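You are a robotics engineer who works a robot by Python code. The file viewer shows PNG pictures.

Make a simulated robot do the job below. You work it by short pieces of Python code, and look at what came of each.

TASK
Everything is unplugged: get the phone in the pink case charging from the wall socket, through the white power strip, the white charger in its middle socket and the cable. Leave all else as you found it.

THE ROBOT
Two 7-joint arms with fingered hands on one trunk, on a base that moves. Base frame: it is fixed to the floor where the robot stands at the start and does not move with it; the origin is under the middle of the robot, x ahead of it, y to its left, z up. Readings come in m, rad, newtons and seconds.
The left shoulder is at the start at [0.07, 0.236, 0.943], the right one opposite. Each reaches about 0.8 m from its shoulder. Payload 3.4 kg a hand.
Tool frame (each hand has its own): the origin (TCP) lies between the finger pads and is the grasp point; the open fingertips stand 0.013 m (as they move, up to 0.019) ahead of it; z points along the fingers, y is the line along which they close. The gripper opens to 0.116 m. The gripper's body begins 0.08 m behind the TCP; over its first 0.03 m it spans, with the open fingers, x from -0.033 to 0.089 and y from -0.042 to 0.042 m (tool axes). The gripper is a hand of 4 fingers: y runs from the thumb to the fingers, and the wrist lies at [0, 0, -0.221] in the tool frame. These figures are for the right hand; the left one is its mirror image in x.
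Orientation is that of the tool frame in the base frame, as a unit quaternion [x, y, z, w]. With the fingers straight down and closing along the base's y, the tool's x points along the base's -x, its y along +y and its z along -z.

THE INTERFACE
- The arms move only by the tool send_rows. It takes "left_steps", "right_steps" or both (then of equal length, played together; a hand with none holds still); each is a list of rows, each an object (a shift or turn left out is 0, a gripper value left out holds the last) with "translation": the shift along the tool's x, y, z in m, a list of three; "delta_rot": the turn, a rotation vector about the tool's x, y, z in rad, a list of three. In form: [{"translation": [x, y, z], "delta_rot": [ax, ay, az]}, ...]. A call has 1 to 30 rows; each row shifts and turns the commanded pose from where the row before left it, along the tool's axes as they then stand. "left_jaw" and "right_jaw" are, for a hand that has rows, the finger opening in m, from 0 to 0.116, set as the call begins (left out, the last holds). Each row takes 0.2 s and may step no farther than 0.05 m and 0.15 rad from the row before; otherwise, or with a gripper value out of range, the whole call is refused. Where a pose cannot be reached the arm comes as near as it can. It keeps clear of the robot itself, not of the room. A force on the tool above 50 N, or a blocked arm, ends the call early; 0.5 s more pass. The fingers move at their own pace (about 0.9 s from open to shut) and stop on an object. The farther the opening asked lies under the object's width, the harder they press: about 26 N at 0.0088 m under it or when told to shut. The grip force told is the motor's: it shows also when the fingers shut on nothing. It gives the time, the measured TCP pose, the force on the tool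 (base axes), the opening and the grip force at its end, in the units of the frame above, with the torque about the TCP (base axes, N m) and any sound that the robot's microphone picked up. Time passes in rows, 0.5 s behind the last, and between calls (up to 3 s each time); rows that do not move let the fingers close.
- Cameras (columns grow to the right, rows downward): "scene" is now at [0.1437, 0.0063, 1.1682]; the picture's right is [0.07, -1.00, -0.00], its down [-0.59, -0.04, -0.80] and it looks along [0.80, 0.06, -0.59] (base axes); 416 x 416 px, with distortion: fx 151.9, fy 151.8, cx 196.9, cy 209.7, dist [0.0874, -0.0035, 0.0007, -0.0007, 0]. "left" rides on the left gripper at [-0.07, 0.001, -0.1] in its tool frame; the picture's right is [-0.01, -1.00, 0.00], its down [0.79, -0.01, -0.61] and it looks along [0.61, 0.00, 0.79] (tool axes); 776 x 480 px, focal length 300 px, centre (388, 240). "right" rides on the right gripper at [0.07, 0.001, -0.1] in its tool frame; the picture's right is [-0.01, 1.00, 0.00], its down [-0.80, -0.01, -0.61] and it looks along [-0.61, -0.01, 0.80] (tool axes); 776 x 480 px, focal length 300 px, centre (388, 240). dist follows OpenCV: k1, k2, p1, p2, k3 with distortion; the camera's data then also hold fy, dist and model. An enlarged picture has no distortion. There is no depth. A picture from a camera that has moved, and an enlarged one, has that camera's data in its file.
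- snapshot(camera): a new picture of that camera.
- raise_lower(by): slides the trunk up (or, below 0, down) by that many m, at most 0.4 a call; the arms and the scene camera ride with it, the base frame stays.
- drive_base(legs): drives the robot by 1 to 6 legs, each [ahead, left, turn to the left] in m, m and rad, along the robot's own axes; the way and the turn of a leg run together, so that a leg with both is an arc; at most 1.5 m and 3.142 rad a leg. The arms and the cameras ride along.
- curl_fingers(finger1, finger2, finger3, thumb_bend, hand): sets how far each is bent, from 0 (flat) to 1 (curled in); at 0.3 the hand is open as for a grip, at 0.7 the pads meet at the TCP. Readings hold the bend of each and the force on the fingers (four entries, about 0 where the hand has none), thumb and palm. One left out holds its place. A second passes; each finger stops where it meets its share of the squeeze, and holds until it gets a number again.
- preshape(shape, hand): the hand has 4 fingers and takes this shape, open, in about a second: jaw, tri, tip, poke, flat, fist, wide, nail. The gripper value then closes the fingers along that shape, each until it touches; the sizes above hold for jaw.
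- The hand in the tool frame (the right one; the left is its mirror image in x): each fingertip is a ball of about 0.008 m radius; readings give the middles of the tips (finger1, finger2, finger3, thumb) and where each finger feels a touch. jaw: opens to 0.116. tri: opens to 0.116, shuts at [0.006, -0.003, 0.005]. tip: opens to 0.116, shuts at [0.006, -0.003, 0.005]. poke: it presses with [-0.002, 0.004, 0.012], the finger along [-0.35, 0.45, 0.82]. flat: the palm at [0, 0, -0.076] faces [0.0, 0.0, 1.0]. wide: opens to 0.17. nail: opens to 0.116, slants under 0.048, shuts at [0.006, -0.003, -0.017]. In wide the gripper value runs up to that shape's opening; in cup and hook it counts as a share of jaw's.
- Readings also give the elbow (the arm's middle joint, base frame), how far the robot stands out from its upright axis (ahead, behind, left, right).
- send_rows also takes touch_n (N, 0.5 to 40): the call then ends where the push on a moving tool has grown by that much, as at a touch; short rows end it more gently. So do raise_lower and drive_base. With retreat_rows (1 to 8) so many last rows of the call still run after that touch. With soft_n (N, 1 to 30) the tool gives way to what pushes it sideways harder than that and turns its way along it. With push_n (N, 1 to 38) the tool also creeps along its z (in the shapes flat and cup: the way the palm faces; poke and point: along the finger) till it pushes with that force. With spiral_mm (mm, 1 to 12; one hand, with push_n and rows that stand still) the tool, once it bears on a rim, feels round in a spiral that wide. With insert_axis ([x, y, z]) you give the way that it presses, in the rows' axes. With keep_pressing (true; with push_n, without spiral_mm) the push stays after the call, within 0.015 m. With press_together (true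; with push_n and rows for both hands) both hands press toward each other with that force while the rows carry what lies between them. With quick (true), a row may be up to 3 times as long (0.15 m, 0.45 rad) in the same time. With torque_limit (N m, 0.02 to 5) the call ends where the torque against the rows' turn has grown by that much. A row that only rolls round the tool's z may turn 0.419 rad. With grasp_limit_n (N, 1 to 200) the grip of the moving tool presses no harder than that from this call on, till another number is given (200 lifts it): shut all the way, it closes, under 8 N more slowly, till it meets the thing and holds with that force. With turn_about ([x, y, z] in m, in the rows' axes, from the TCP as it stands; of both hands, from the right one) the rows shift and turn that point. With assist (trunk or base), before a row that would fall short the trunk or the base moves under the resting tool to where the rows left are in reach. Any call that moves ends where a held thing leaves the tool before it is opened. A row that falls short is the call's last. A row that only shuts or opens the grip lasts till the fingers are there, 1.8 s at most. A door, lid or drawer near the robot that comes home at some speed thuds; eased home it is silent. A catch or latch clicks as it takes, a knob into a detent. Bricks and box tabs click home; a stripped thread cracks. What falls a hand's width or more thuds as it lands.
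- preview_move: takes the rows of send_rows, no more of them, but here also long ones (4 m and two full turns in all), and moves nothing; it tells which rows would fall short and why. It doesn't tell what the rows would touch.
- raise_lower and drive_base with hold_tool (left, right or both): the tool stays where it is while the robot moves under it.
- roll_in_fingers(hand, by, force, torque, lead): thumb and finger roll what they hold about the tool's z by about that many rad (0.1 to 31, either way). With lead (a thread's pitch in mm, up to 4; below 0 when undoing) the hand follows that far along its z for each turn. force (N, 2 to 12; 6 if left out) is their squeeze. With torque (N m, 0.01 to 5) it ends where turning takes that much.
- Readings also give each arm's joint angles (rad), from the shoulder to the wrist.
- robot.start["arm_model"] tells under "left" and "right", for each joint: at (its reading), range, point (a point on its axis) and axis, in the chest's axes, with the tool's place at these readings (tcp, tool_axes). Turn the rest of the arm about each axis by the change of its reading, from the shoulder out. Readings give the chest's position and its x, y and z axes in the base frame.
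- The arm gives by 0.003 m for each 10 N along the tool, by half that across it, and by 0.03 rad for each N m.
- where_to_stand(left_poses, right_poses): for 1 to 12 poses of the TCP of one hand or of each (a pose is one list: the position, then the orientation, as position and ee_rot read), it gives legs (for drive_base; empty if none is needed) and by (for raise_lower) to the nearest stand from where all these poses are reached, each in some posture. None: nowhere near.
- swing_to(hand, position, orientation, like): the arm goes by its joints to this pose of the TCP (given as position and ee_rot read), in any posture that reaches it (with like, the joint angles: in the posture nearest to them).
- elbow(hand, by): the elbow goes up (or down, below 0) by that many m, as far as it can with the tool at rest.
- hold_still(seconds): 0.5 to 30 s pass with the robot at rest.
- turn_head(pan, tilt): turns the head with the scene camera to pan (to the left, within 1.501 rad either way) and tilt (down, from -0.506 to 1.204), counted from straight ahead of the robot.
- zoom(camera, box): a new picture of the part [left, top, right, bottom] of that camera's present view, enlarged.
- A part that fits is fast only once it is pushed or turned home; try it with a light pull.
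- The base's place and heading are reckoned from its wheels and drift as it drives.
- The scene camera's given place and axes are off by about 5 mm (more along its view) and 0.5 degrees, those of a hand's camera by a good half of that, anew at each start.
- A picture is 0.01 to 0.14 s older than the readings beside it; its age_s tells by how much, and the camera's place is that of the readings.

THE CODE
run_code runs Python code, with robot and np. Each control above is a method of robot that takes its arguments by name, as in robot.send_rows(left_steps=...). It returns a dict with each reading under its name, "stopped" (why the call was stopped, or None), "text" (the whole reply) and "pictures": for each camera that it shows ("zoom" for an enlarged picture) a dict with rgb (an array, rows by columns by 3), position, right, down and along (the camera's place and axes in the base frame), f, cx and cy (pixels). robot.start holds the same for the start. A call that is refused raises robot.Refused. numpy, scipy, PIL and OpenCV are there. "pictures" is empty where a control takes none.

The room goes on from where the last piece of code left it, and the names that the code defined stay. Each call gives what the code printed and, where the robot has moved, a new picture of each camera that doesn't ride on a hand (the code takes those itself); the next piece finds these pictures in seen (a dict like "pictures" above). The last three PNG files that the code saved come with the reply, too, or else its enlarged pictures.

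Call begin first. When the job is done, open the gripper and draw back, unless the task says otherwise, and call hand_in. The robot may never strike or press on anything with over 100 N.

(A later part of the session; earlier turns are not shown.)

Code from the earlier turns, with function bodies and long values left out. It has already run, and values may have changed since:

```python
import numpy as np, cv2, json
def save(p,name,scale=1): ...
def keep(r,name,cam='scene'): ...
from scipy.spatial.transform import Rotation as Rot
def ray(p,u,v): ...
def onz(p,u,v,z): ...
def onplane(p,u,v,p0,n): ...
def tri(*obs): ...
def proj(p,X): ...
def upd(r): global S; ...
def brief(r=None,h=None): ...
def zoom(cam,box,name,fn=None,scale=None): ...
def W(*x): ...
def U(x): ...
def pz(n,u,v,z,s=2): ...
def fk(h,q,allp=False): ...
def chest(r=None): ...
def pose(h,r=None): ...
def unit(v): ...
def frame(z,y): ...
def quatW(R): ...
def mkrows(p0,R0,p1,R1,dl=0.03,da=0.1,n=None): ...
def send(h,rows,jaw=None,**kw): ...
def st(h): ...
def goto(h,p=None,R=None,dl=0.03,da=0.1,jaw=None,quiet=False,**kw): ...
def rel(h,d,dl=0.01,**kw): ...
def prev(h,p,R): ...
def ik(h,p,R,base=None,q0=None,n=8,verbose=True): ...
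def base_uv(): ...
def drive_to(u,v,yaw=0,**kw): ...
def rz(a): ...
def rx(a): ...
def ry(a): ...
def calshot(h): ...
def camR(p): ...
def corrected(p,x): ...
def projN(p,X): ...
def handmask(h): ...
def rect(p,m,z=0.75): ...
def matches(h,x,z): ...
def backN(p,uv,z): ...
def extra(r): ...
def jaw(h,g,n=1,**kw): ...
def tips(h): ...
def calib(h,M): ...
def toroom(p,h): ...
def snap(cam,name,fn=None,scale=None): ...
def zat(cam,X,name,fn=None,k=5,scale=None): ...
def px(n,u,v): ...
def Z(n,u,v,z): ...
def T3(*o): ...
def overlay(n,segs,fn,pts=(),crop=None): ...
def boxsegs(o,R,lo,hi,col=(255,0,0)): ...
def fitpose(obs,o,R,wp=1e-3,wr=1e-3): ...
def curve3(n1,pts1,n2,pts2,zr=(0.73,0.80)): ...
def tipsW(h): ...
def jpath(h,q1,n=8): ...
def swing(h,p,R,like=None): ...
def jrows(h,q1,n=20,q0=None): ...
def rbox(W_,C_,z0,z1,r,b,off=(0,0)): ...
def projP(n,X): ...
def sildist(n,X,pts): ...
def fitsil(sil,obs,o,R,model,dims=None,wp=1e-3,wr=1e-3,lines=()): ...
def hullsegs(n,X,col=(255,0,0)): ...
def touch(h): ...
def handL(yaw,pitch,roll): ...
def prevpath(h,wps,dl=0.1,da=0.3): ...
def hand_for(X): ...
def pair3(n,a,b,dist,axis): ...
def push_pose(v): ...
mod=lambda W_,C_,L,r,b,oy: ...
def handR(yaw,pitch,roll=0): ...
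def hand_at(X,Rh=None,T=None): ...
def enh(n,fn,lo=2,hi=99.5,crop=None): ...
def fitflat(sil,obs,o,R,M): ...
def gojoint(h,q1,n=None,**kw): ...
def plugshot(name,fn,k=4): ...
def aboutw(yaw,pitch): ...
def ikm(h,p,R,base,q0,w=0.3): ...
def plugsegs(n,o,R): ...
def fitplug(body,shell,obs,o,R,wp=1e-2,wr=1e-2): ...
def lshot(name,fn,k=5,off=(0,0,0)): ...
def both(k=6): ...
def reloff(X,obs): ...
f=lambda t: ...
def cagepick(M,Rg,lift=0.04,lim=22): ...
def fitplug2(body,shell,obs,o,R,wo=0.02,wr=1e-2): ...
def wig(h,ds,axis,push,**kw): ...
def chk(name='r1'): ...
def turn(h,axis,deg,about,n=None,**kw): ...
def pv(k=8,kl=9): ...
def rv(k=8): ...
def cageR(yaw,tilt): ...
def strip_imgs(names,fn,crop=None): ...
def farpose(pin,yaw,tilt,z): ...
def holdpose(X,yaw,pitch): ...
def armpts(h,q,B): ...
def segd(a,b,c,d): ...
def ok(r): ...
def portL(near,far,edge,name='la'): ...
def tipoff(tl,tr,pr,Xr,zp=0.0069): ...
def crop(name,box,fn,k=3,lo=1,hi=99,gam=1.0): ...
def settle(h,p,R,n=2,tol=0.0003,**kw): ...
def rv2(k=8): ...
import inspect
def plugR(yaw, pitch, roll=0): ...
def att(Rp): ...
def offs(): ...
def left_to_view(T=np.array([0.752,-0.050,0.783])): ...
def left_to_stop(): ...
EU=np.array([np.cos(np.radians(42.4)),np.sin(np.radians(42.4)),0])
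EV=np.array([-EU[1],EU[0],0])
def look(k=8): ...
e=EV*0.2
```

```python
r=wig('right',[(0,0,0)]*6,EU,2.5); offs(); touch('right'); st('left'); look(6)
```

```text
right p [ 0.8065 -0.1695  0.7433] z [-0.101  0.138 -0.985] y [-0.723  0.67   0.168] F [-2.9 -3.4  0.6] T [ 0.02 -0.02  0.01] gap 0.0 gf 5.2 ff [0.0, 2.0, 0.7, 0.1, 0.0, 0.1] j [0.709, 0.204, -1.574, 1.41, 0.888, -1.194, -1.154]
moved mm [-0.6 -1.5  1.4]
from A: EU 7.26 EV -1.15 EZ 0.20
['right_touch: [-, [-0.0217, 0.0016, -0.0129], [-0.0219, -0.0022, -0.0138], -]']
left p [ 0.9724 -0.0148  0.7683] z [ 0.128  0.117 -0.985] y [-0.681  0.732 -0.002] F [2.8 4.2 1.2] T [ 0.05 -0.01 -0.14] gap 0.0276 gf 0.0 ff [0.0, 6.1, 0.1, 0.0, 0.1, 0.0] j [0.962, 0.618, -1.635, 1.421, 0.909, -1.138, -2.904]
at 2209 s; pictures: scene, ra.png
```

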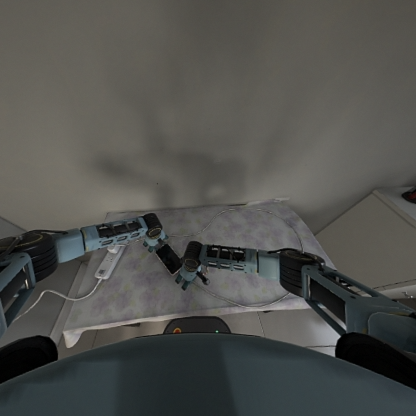

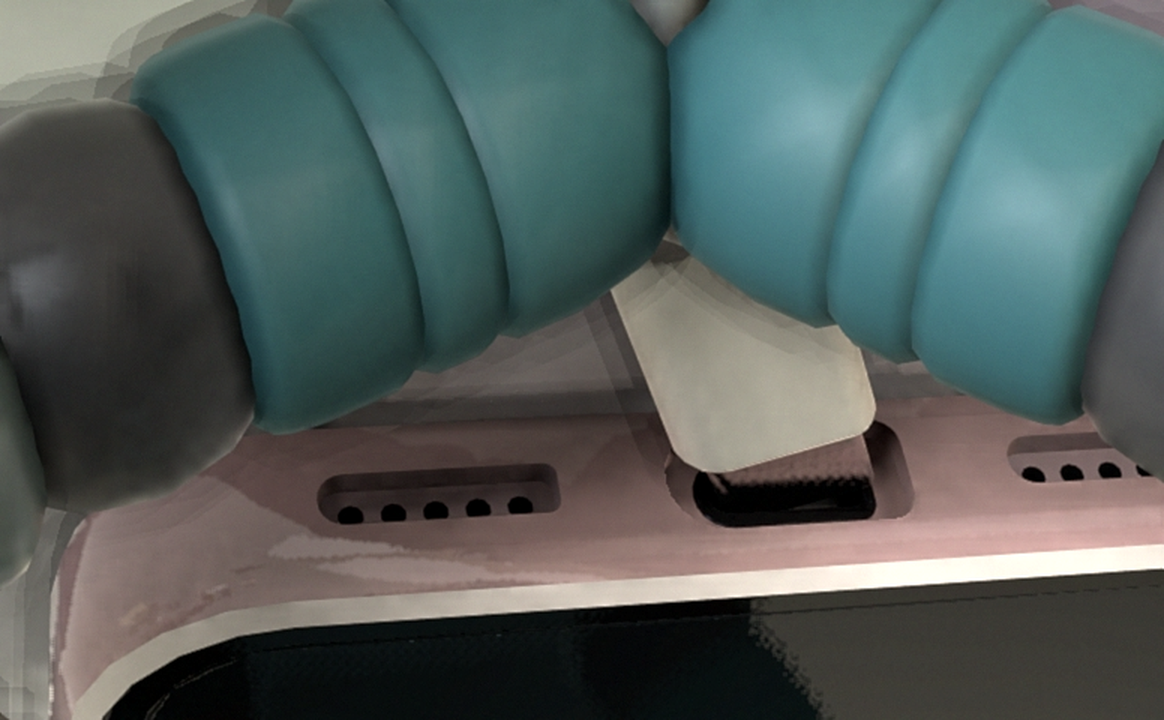

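```python
e=EV*0.5
r=wig('right',[tuple(e)]*10+[(0,0,0)]*3,EU,2.5); offs(); touch('right'); st('left'); look(6)
```

```text
right p [ 0.8017 -0.1672  0.7434] z [-0.102  0.135 -0.986] y [-0.724  0.669  0.167] F [-1.9 -1.8  1.8] T [ 0.03 -0.    0.01] gap 0.0 gf 5.2 ff [0.1, 1.6, 0.8, 0.0, 0.0, 0.0] j [0.705, 0.201, -1.578, 1.417, 0.878, -1.197, -1.141]
moved mm [-4.7  2.3  0.1]
from A: EU 5.35 EV 3.77 EZ 0.30
['right_touch: [-, [-0.022, 0.0016, -0.0124], [-0.0223, -0.0017, -0.0138], -]']
left p [ 0.972  -0.0153  0.7682] z [ 0.126  0.116 -0.985] y [-0.682  0.731 -0.002] F [1.8 2.6 2.7] T [ 0.04  0.06 -0.1 ] gap 0.0271 gf 0.1 ff [0.1, 5.1, 0.0, 0.0, 0.0, 0.1] j [0.962, 0.616, -1.634, 1.421, 0.909, -1.138, -2.902]
at 2212 s; pictures: scene, ra.png
```

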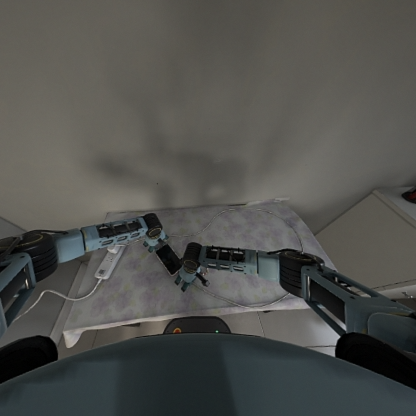

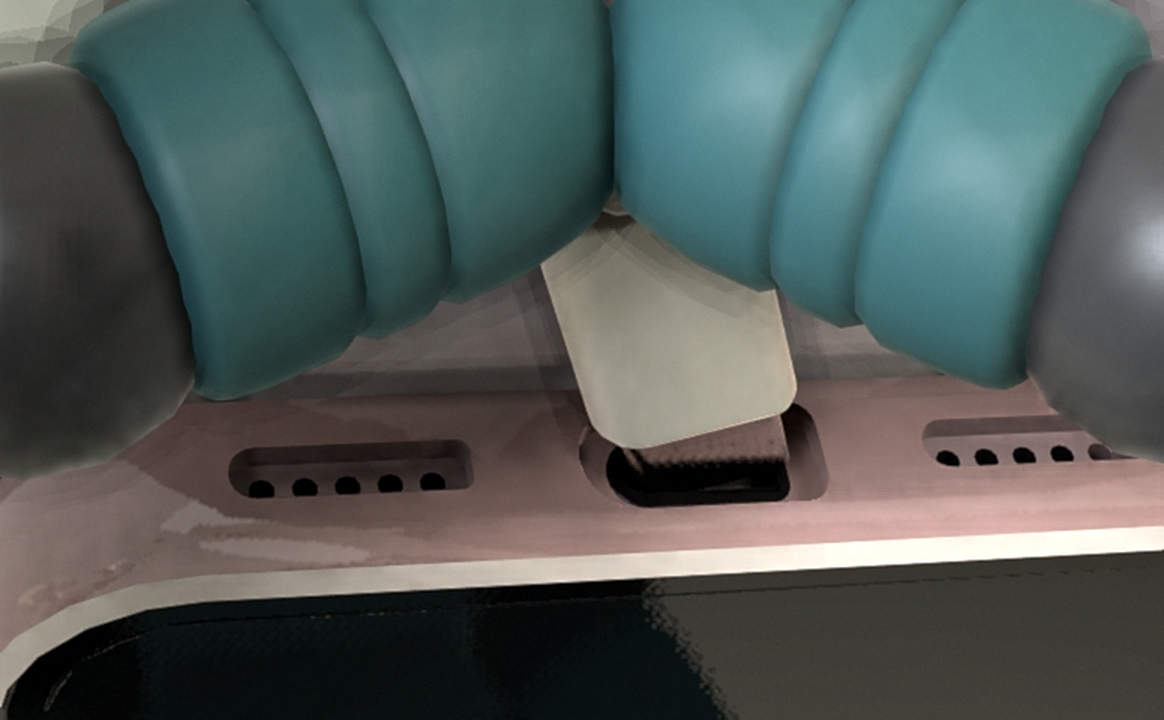

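```python
r=rel('right',-EU*0.0005,dl=0.0003)
pl,Rl=pose('left')
r=goto('left',pl+EU*0.004+[0,0,0.001],Rl,dl=0.002,quiet=True)
if ok(r): r=goto('left',pl+EU*0.004+[0,0,0.05],Rl,dl=0.01)
st('right')
r=jaw('left',0.10,3)
snap('left','l0','l0.png'); look(6)
```

```text
right p [ 0.8001 -0.1675  0.7437] z [-0.102  0.135 -0.986] y [-0.724  0.669  0.167] F [-0.3 -1.   0.2] T [ 0.02 -0.01  0.03] gap 0.0 gf 5.0 ff [0.0, 3.2, 0.5, 0.1, 0.0, 0.0] j [0.703, 0.204, -1.58, 1.422, 0.878, -1.196, -1.14]
left p [ 0.975  -0.0117  0.8179] z [ 0.127  0.114 -0.985] y [-0.682  0.731 -0.003] F [ 0.2 -0.5 -0.1] T [-0.01 -0.02  0.02] gap 0.0278 gf 0.0 ff [0.0, 0.1, 0.0, 0.0, 0.0, 0.1] j [1.03, 0.698, -1.599, 1.573, 0.953, -1.243, -2.894]
   err [0.0003 0.0009 0.0001] [-0.002 -0.001 -0.   ]
right p [ 0.7999 -0.1675  0.7436] z [-0.102  0.135 -0.986] y [-0.724  0.669  0.167] F [-0.3 -0.4  0.6] T [ 0.03 -0.    0.07] gap 0.0 gf 5.0 ff [0.0, 2.7, 0.5, 0.1, 0.1, 0.1] j [0.703, 0.204, -1.58, 1.421, 0.878, -1.197, -1.141]
at 2218 s; pictures: scene, l0.png, ra.png
```

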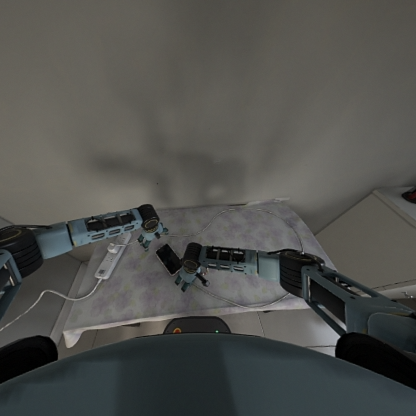

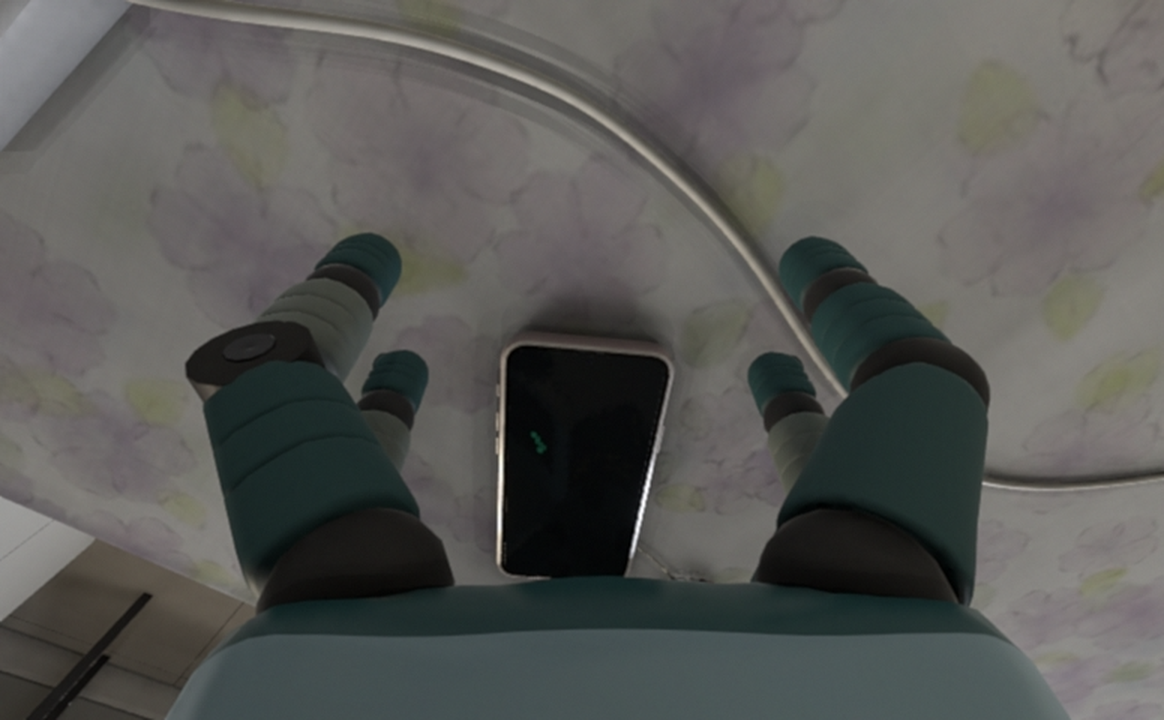

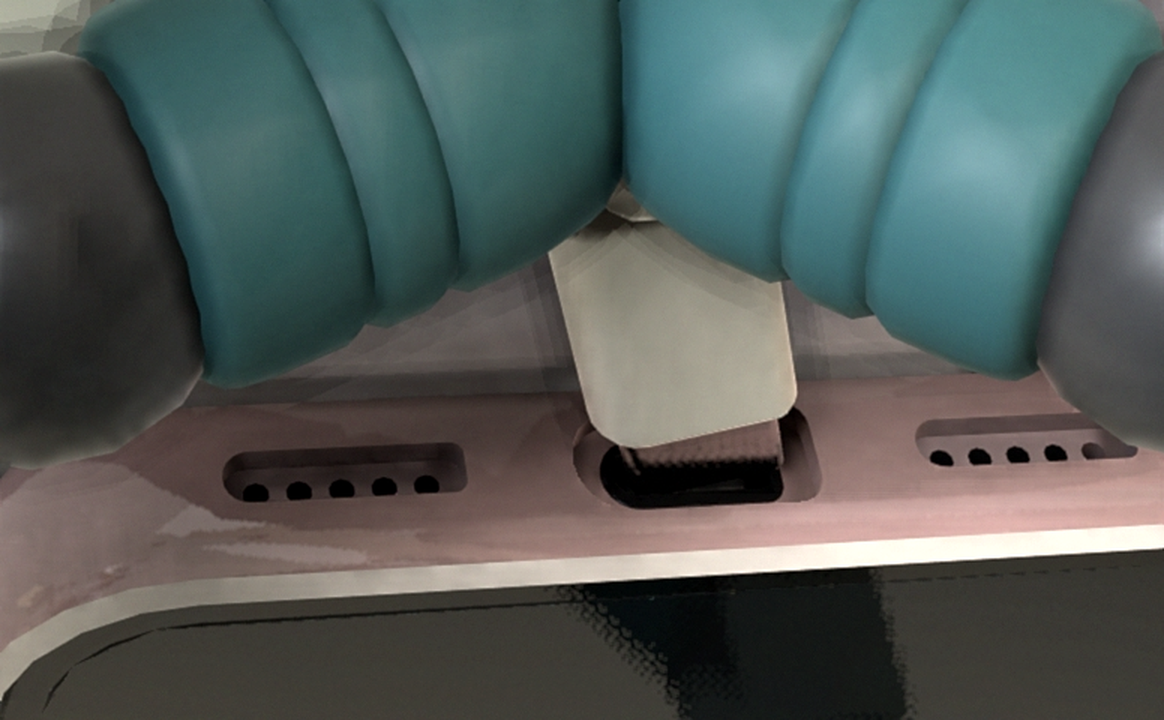

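```python
zat('left',np.array([0.90,-0.078,0.76]),'lp','lp.png',k=2.4); enh('lp','lp.png',0.5,99.5)
```

```text
at 2218 s; pictures: lp.png
```

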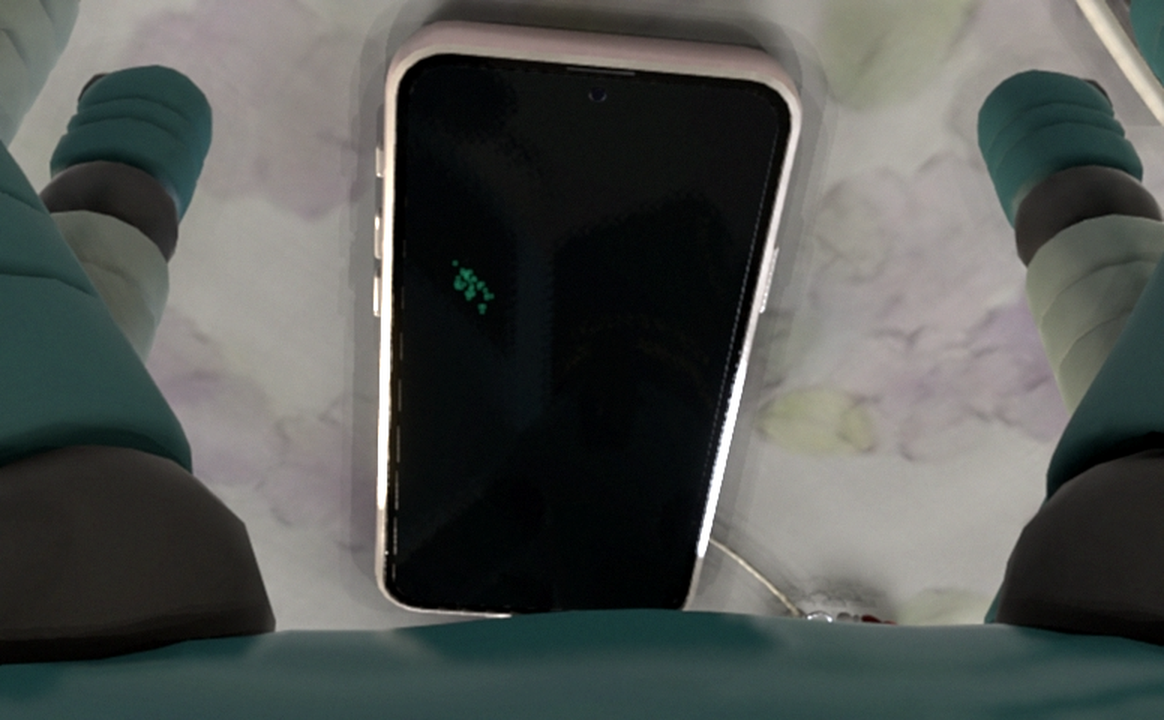

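```python
zt=0.7615
L1=Z('lp',386,110,zt); L2=Z('lp',377,560,zt); R1=Z('lp',802,125,zt); R2=Z('lp',703,560,zt); T1=Z('lp',600,50,zt); B1=Z('lp',470,615,zt)
dl_=unit(L1-L2); dr_=unit(R1-R2); print(np.degrees(np.arctan2(dl_[1],dl_[0])),np.degrees(np.arctan2(dr_[1],dr_[0])))
eu=unit(dl_+dr_); ev=np.array([-eu[1],eu[0],0]); ywp=np.degrees(np.arctan2(eu[1],eu[0]))
cv=((L1+L2+R1+R2)/4)@ev; print('width',(L1-R1)@ev,(L2-R2)@ev,'length',(T1-B1)@eu)
Cc=eu*((T1+B1)/2@eu)+ev*cv; print('centre',Cc,'yaw',ywp)
for nm,q in [('left btn end',Z('lp',376,316,0.757)),('right btn end',Z('lp',763,312,0.757)),('strap at side',Z('lp',712,540,0.752)),('cap',Z('lp',805,617,0.753))]:
    print(nm,((q-Cc)@eu*1000).round(1),((q-Cc)@ev*1000).round(1))
p,R=pose('right'); print('right TCP rel centre',(p-Cc)@eu,(p-Cc)@ev)
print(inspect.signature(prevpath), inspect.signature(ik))
```

```text
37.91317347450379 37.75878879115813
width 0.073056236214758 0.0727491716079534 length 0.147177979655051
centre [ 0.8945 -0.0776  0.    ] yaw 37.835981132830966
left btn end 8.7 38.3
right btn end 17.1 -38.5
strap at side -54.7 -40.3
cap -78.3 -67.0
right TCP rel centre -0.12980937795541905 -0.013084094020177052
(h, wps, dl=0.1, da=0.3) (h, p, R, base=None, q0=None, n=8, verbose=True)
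at 2218 s; pictures: none, as the robot has not moved
```

```python
EU=eu.copy(); EV=ev.copy(); C=Cc.copy()
for pit in (90,93,97):
    RP=handL(ywp,pit,0); TP=C-EU*0.022+[0,0,0.7665]
    pl,Rl=pose('left')
    rows=mkrows(pl,Rl,TP+[0,0,0.045],RP,0.03,0.1)+mkrows(TP+[0,0,0.045],RP,TP,RP,0.03,0.1)
    r=robot.preview_move(left_steps=rows); print(pit,r['text'][:400])
print(ik('left',TP,handL(ywp,92,0)))
```

```text
90 every row is in reach
left fingertips at the last pose, as now bent (base frame): [[0.833, -0.197, 0.76], [0.8, -0.214, 0.76], [0.852, -0.317, 0.76], [0.885, -0.299, 0.761]]
93 every row is in reach
left fingertips at the last pose, as now bent (base frame): [[0.833, -0.197, 0.759], [0.799, -0.214, 0.761], [0.852, -0.317, 0.761], [0.885, -0.299, 0.759]]
97 every row is in reach
left fingertips at the last pose, as now bent (base frame): [[0.833, -0.197, 0.758], [0.799, -0.214, 0.763], [0.851, -0.318, 0.763], [0.885, -0.3, 0.758]]
  margin 0.22 [ 1.07  0.57 -1.88  1.61  1.1  -1.04 -2.78] elbow [0.79 0.15 1.15]
  margin 0.00 [-0.05 -0.3  -0.08  1.61  2.86  1.61 -0.8 ] elbow [ 0.58 -0.05  1.01]
  margin 0.74 [ 0.95  0.59 -1.71  1.61 -2.12  1.13  0.3 ] elbow [0.77 0.16 1.13]
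[(np.float64(0.21886003926208053), array([ 1.0735,  0.5703, -1.876 ,  1.6111,  1.1025, -1.0438, -2.7831]), array([0.787 , 0.1537, 1.1493])), (np.float64(7.105427357601002e-15), array([-0.052 , -0.2996, -0.0795,  1.6102,  2.8623,  1.6058, -0.8024]), array([ 0.5821, -0.0452,  1.0119])), (np.float64(0.7441896203480622), array([ 0.9459,  0.5942, -1.7104,  1.6102, -2.1182,  1.1302,  0.3027]), array([0.7704, 0.1594, 1.1286]))]
at 2218 s; pictures: scene
```

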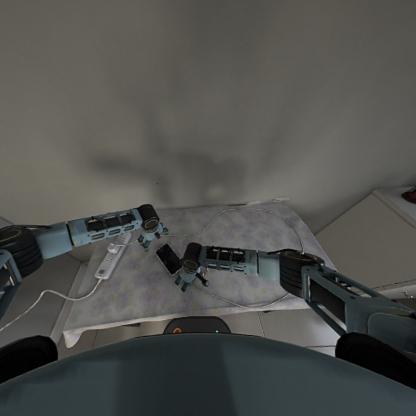

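```python
RP=handL(ywp,92,0); TP=C-EU*0.022+[0,0,0.7665]
r=goto('left',TP+[0,0,0.045],RP,dl=0.012,da=0.05,jaw=0.088,touch_n=5); st('right')
snap('left','l0','l0.png'); zat('scene',C+[0,0,0.85],'sz','sz.png',k=3)
```

```text
left p [ 0.8758 -0.0918  0.8111] z [-0.02 -0.02 -1.  ] y [-0.613  0.79  -0.004] F [-0.1 -0.7 -0.1] T [ 0.   -0.02  0.02] gap 0.0861 gf 0.1 ff [0.0, 0.0, 0.1, 0.1, 0.1, 0.0] j [0.946, 0.663, -1.606, 1.77, 1.011, -1.265, -2.812]
   err [-0.0013 -0.0007 -0.0004] [ 0.002 -0.008 -0.   ]
right p [ 0.8    -0.1676  0.7436] z [-0.102  0.135 -0.986] y [-0.724  0.669  0.167] F [-0.7 -0.6  1.1] T [ 0.01 -0.01 -0.01] gap 0.0 gf 5.0 ff [0.0, 2.6, 0.6, 0.0, 0.1, 0.1] j [0.703, 0.204, -1.58, 1.419, 0.878, -1.197, -1.141]
at 2223 s; pictures: scene, l0.png, sz.png
```

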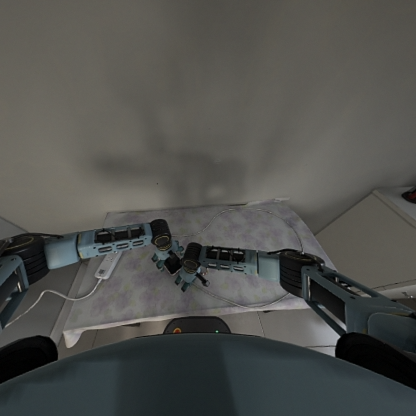

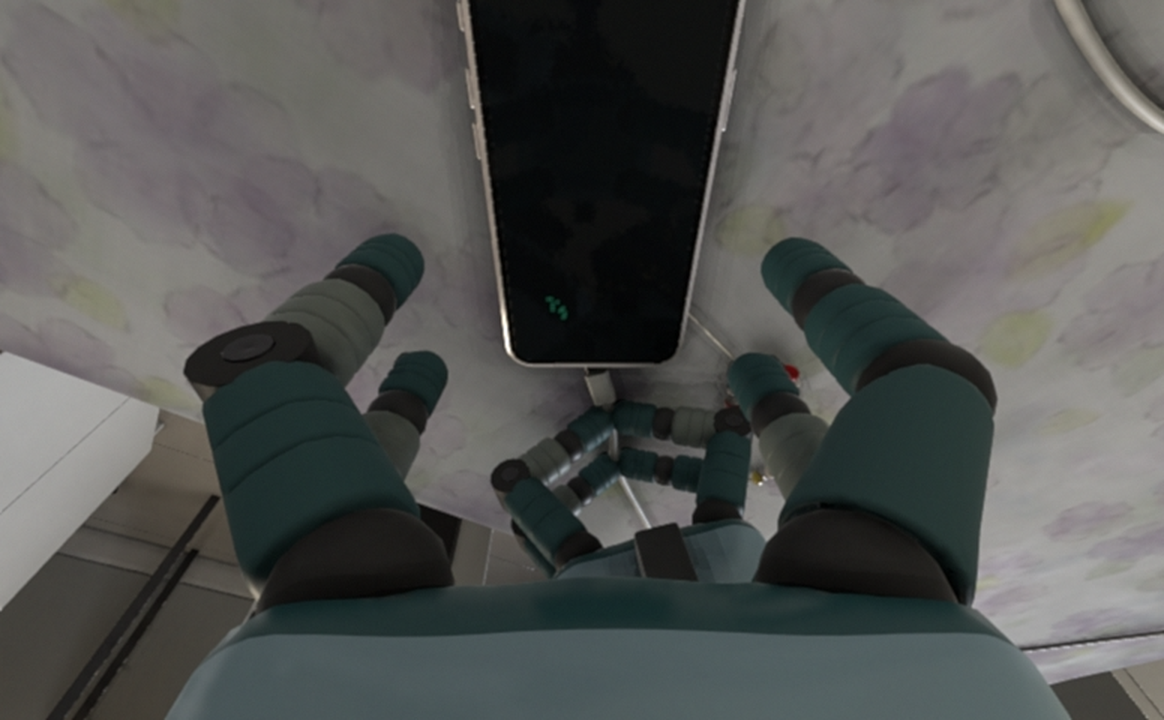

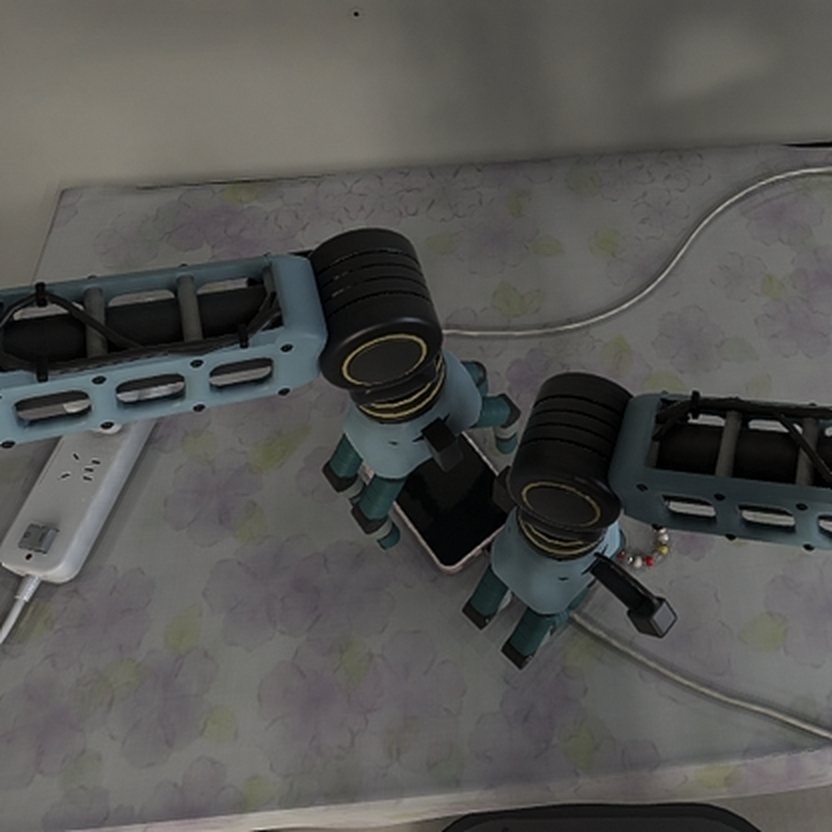

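```python
r=goto('left',TP+[0,0,0.008],RP,dl=0.006,touch_n=4); st('right')
if ok(r): r=rel('left',[0,0,-0.012],dl=0.001,touch_n=2.5); touch('left')
snap('left','l0','l0.png')
```

```text
left p [ 0.8763 -0.0905  0.7749] z [-0.035 -0.02  -0.999] y [-0.613  0.79   0.005] F [-0.2 -0.2  0.2] T [ 0.01 -0.02 -0.01] gap 0.0861 gf 0.0 ff [0.0, 0.0, 0.1, 0.0, 0.0, 0.0] j [0.897, 0.613, -1.627, 1.644, 0.993, -1.192, -2.854]
   err [-0.0008  0.0006  0.0004] [ 0.001  0.007 -0.   ]
right p [ 0.8    -0.1676  0.7436] z [-0.102  0.135 -0.986] y [-0.724  0.669  0.167] F [-0.9  0.7  1.3] T [ 0.03 -0.03  0.02] gap 0.0 gf 4.6 ff [0.0, 2.7, 0.7, 0.1, 0.0, 0.1] j [0.703, 0.204, -1.58, 1.419, 0.878, -1.197, -1.141]
left p [ 0.8769 -0.0915  0.7634] z [-0.033 -0.019 -0.999] y [-0.613  0.79   0.005] F [0.8 0.4 0.5] T [-0.02 -0.07  0.01] gap 0.0861 gf 0.1 ff [0.0, 0.1, 0.0, 0.0, 0.1, 0.1] j [0.881, 0.593, -1.634, 1.606, 0.984, -1.169, -2.862]
[]
at 2228 s; pictures: scene, l0.png
```

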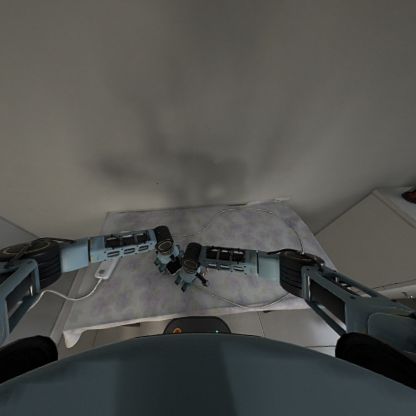

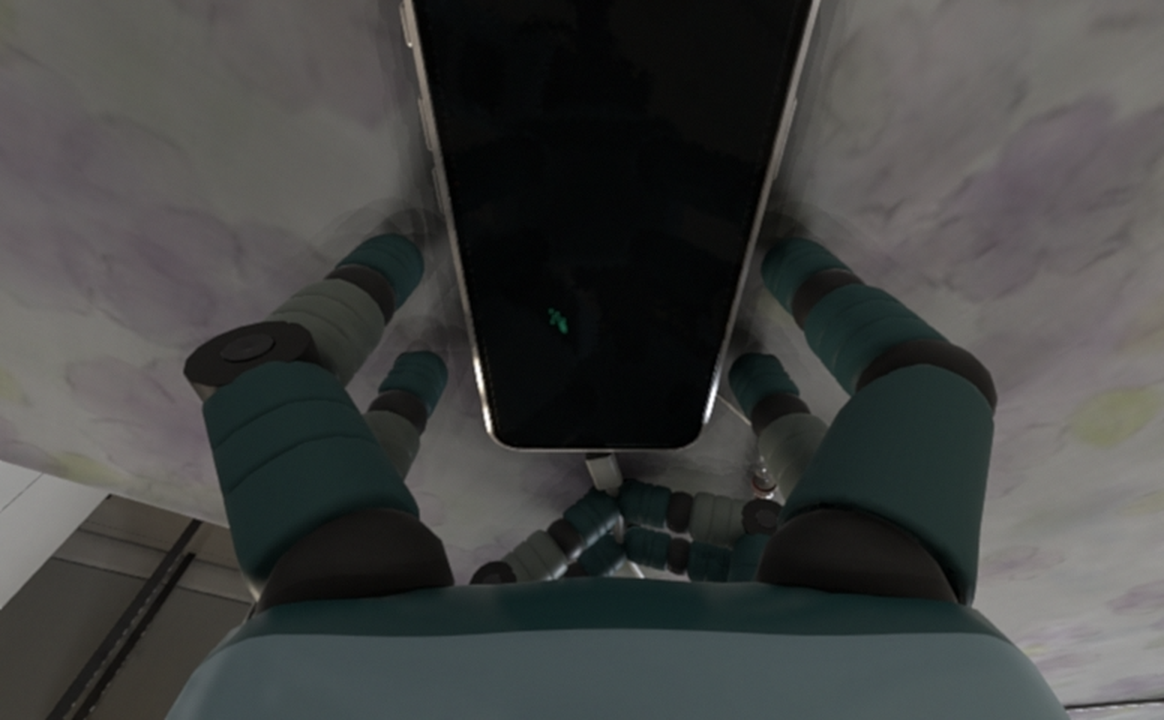

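```python
r=rel('left',-EV*0.0023,dl=0.0008)
r=rel('left',[0,0,-0.004],dl=0.0005,touch_n=2.5); touch('left')
snap('left','l0','l0.png')
```

```text
left p [ 0.8775 -0.094   0.7641] z [-0.028 -0.021 -0.999] y [-0.615  0.788  0.   ] F [-0.6  1.   6.5] T [-0.03 -0.16  0.05] gap 0.0884 gf 0.0 ff [0.0, 0.1, 0.0, 0.0, 0.0, 0.1] j [0.881, 0.588, -1.632, 1.602, 0.979, -1.166, -2.861]
STOPPED: stopped in row 4 (left hand): the force on the tool changed by as much as was asked; the commanded pose now lies on the row's line, as far along as the tool got
  >> stopped in row 4 (left hand): the force on the tool changed by as much as was asked; the commanded pose now lies on the row's line, as far along as the tool got
left p [ 0.8778 -0.0926  0.7638] z [-0.028 -0.021 -0.999] y [-0.615  0.788  0.   ] F [-1.   0.8  2.7] T [-0.   -0.09  0.05] gap 0.0874 gf 0.0 ff [0.0, 0.0, 0.0, 0.1, 0.0, 0.1] j [0.883, 0.59, -1.632, 1.6, 0.984, -1.168, -2.864]
[]
at 2230 s; pictures: scene, l0.png
```

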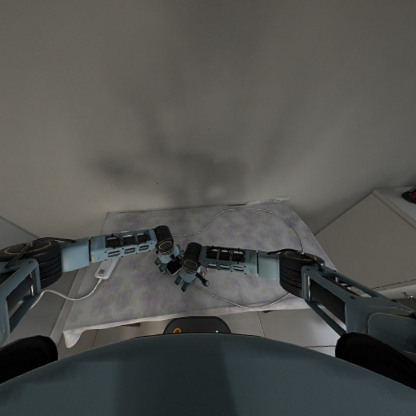

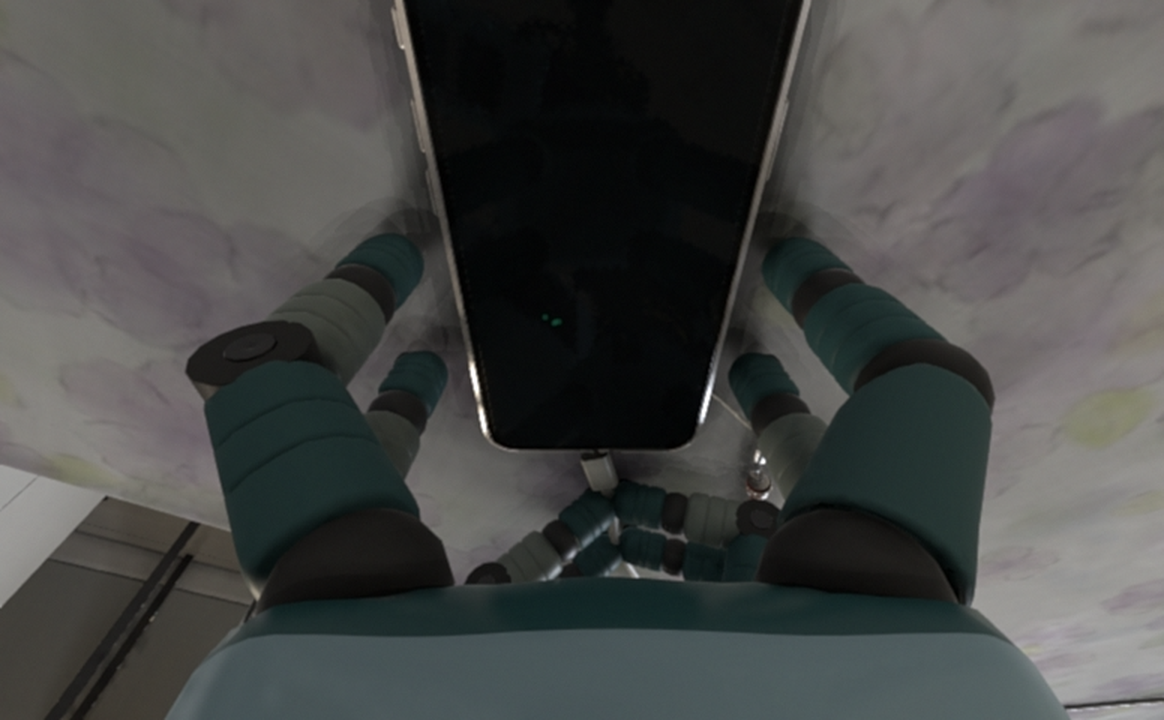

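```python
r=rel('left',[0,0,0.0015],dl=0.0008)
r=jaw('left',0.077,3,grasp_limit_n=6); st('left')
r=jaw('left',0.068,4,grasp_limit_n=6); st('left'); touch('left'); st('right')
snap('left','l0','l0.png'); look(6)
```

```text
left p [ 0.8779 -0.0941  0.7646] z [-0.033 -0.019 -0.999] y [-0.614  0.79   0.005] F [ 0.2 -0.5  0.3] T [-0.01 -0.02  0.02] gap 0.0879 gf 0.0 ff [0.0, 0.1, 0.1, 0.1, 0.0, 0.1] j [0.883, 0.59, -1.632, 1.602, 0.986, -1.171, -2.864]
left p [ 0.8778 -0.0946  0.7649] z [-0.033 -0.019 -0.999] y [-0.614  0.79   0.005] F [-0.5  0.4 -0.3] T [-0.02  0.03 -0.01] gap 0.0761 gf 0.0 ff [0.0, 0.0, 0.2, 0.1, 0.0, 0.1] j [0.883, 0.59, -1.63, 1.604, 0.986, -1.173, -2.862]
left p [ 0.8781 -0.0944  0.765 ] z [-0.034 -0.018 -0.999] y [-0.613  0.79   0.007] F [ 0.2 -0.3  0.2] T [0.01 0.01 0.05] gap 0.0709 gf 6.2 ff [5.2, 5.2, 5.3, 0.1, 5.7, 0.1] j [0.883, 0.588, -1.63, 1.602, 0.986, -1.173, -2.864]
['left_touch: [[-0.0197, 0.037, 0.0051], [0.0186, 0.0368, 0.0054], [0.0195, -0.0381, 0.0051], [-0.0191, -0.038, 0.0036]]']
right p [ 0.8    -0.1676  0.7436] z [-0.102  0.135 -0.986] y [-0.724  0.669  0.167] F [-0.4 -0.1  0.4] T [ 0.01 -0.04  0.05] gap 0.0 gf 4.7 ff [0.0, 2.5, 0.7, 0.0, 0.0, 0.0] j [0.703, 0.204, -1.58, 1.419, 0.878, -1.197, -1.141]
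at 2233 s; pictures: scene, l0.png, ra.png
```

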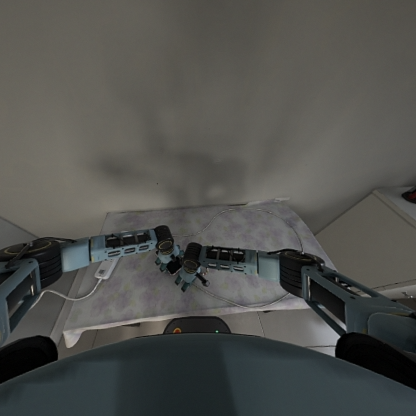

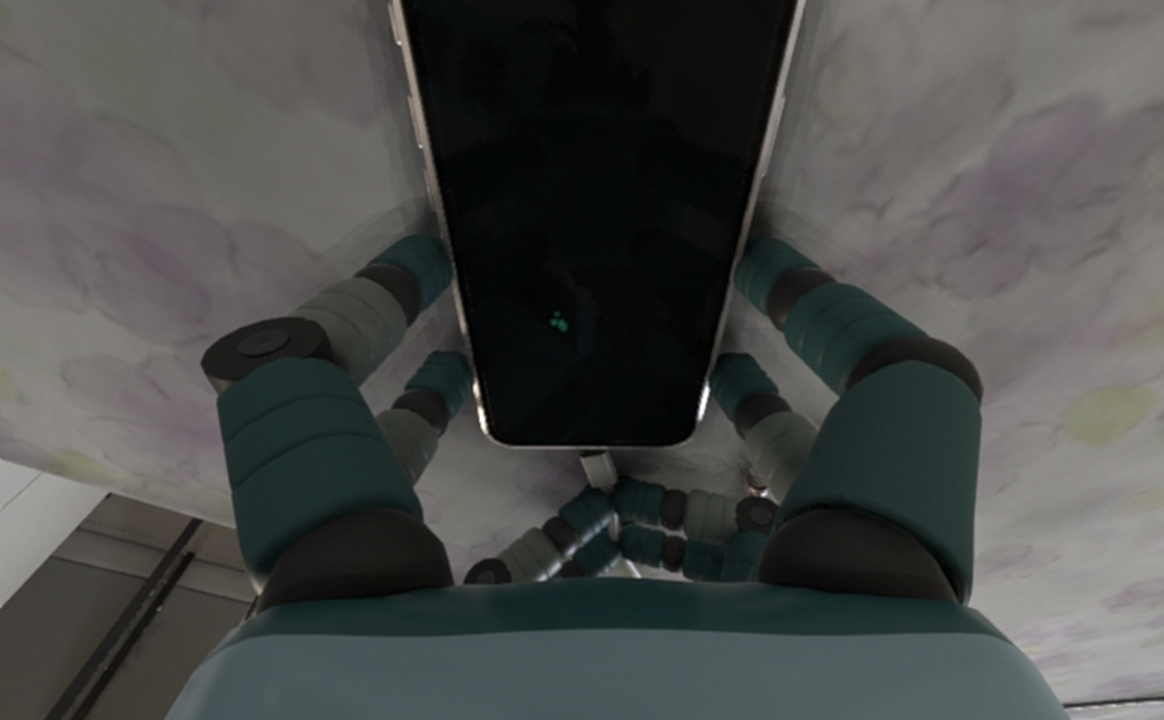

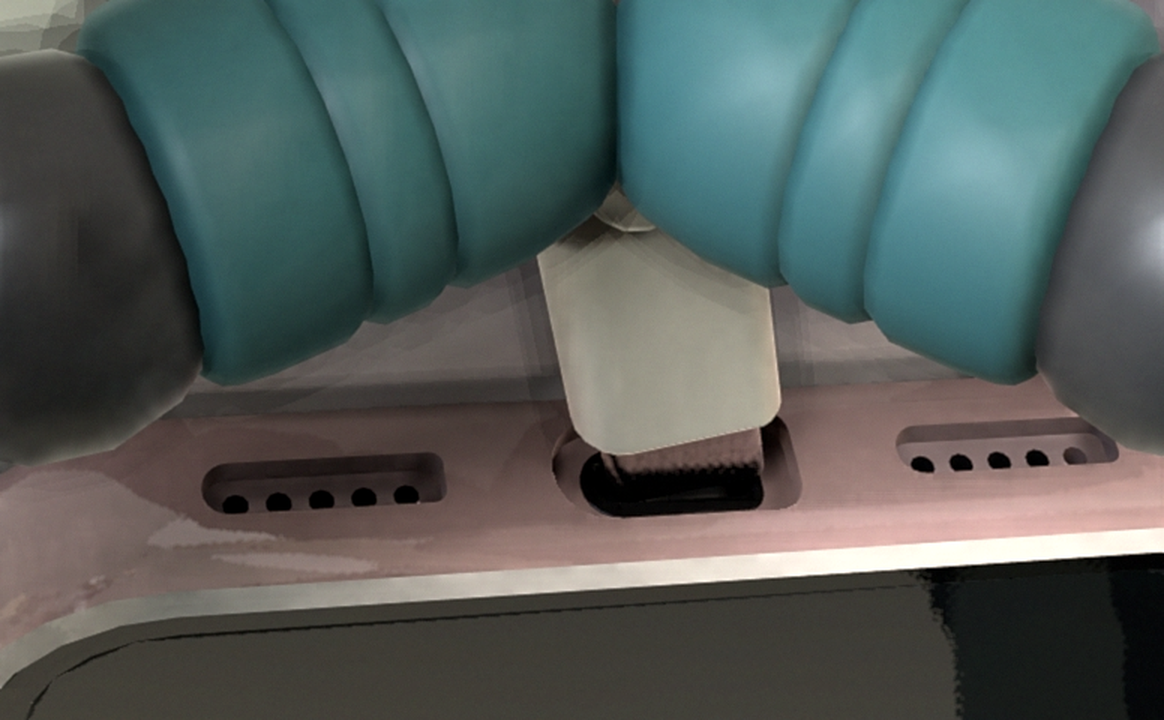

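```python
r=jaw('left',0.060,4,grasp_limit_n=13); st('left'); touch('left')
def look2(k=6):
    look(k); zat('left',C-EU*0.088+[0,0,0.757],'la','la.png',k=7); enh('la','la.png',0.5,99.5)
pA,RA=pose('right')
e=EV*0.5
r=wig('right',[(0,0,0)]*2+[tuple(e)]*8+[(0,0,0)]*3,EU,3); offs(); touch('right'); st('left'); look2(7)
```

```text
left p [ 0.8781 -0.0944  0.7649] z [-0.034 -0.018 -0.999] y [-0.613  0.79   0.007] F [ 0.2 -1.3  0. ] T [-0.02  0.03  0.  ] gap 0.0695 gf 13.6 ff [11.8, 11.7, 12.2, 0.0, 12.4, 0.0] j [0.883, 0.588, -1.63, 1.602, 0.986, -1.173, -2.864]
['left_touch: [[-0.0189, 0.0382, 0.0055], [0.0189, 0.0365, 0.0049], [0.0185, -0.0378, 0.0052], [-0.0189, -0.0382, 0.0039]]']
right p [ 0.7996 -0.1642  0.7435] z [-0.104  0.134 -0.986] y [-0.724  0.669  0.167] F [-2.  -3.7  2.9] T [ 0.03 -0.01  0.02] gap 0.0 gf 5.1 ff [0.0, 2.7, 1.9, 0.0, 0.0, 0.0] j [0.702, 0.194, -1.58, 1.414, 0.874, -1.199, -1.136]
moved mm [-0.4  3.4 -0.1]
from A: EU 1.80 EV 2.90 EZ -0.10
['right_touch: [-, [-0.0218, 0.0017, -0.0135], [-0.0219, -0.0012, -0.0149], -]']
left p [ 0.8786 -0.0932  0.7644] z [-0.034 -0.017 -0.999] y [-0.612  0.791  0.007] F [ 1.7  1.9 -0.6] T [ 0.04  0.01 -0.06] gap 0.0695 gf 13.1 ff [12.2, 12.6, 11.9, 0.0, 12.1, 0.1] j [0.883, 0.59, -1.632, 1.602, 0.986, -1.173, -2.866]
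at 2237 s; pictures: scene, ra.png, la.png
```

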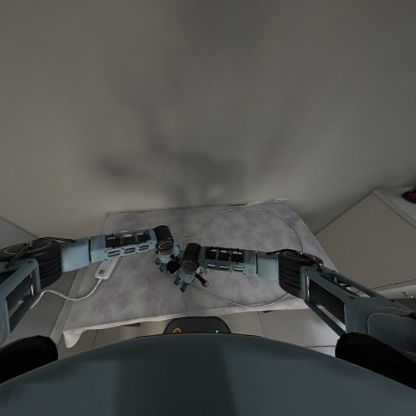

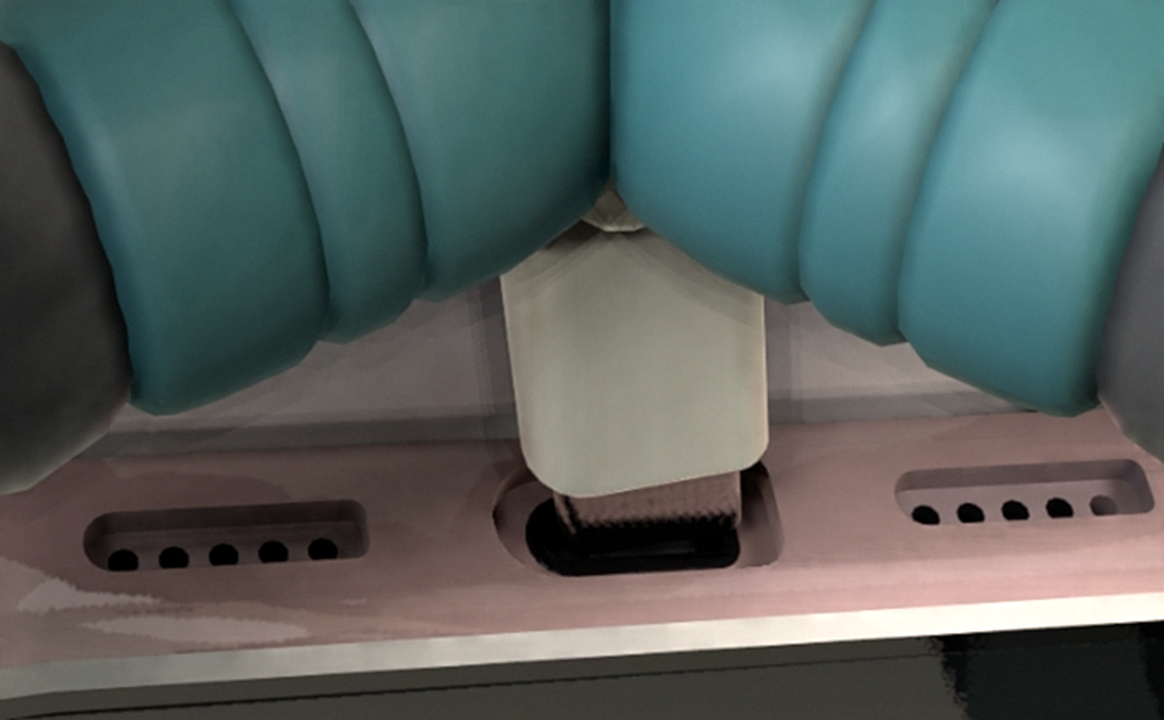

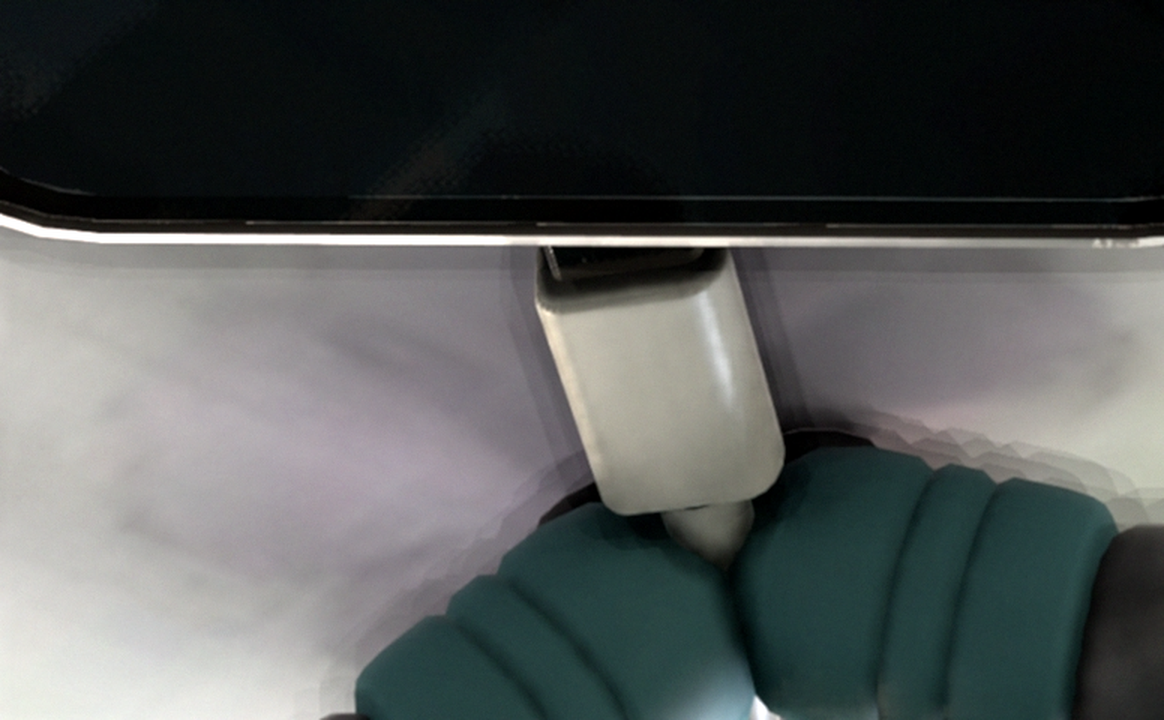

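```python
FP=[-0.022,-0.0005,-0.011]
def steer(d_mm,rot_deg,push,n=10,tail=3,**kw):
    p,R=pose('right'); d=np.array(d_mm,float)/1000; w=np.radians(np.array(rot_deg,float))
    rows=[]; Rk=R.copy()
    for i in range(n):
        rows.append({'translation':(Rk.T@d/n).tolist(),'delta_rot':(Rk.T@w/n).tolist()}); Rk=Rot.from_rotvec(w/n).as_matrix()@Rk
    Rm=Rot.from_rotvec(w/2).as_matrix()@R
    r=send('right',rows+[{}]*tail,turn_about=FP,push_n=push,insert_axis=(Rm.T@EU).tolist(),**kw); st('right'); offs(); touch('right'); return r
r=steer(EV*5+np.array([0,0,0.4]),np.array([0,0,-8.0])-EU*3,3,n=14); st('left'); look2(7)
```

```text
right p [ 0.7929 -0.1591  0.7444] z [-0.056  0.102 -0.993] y [-0.629  0.769  0.114] F [-2.2 -2.4  1.2] T [ 0.08 -0.03  0.01] gap 0.0 gf 5.4 ff [0.1, 2.2, 2.3, 0.1, 0.0, 0.1] j [0.675, 0.171, -1.587, 1.44, 0.773, -1.237, -0.93]
from A: EU -0.35 EV 11.05 EZ 0.80
['right_touch: [-, [-0.0224, 0.0022, -0.0134], [-0.0226, -0.0018, -0.0137], -]']
left p [ 0.8787 -0.0932  0.7644] z [-0.034 -0.017 -0.999] y [-0.612  0.791  0.007] F [ 2.5  2.2 -0.5] T [0.02 0.04 0.  ] gap 0.0695 gf 12.6 ff [12.2, 12.4, 12.2, 0.1, 12.2, 0.1] j [0.885, 0.59, -1.63, 1.602, 0.986, -1.173, -2.866]
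at 2241 s; pictures: scene, ra.png, la.png
```

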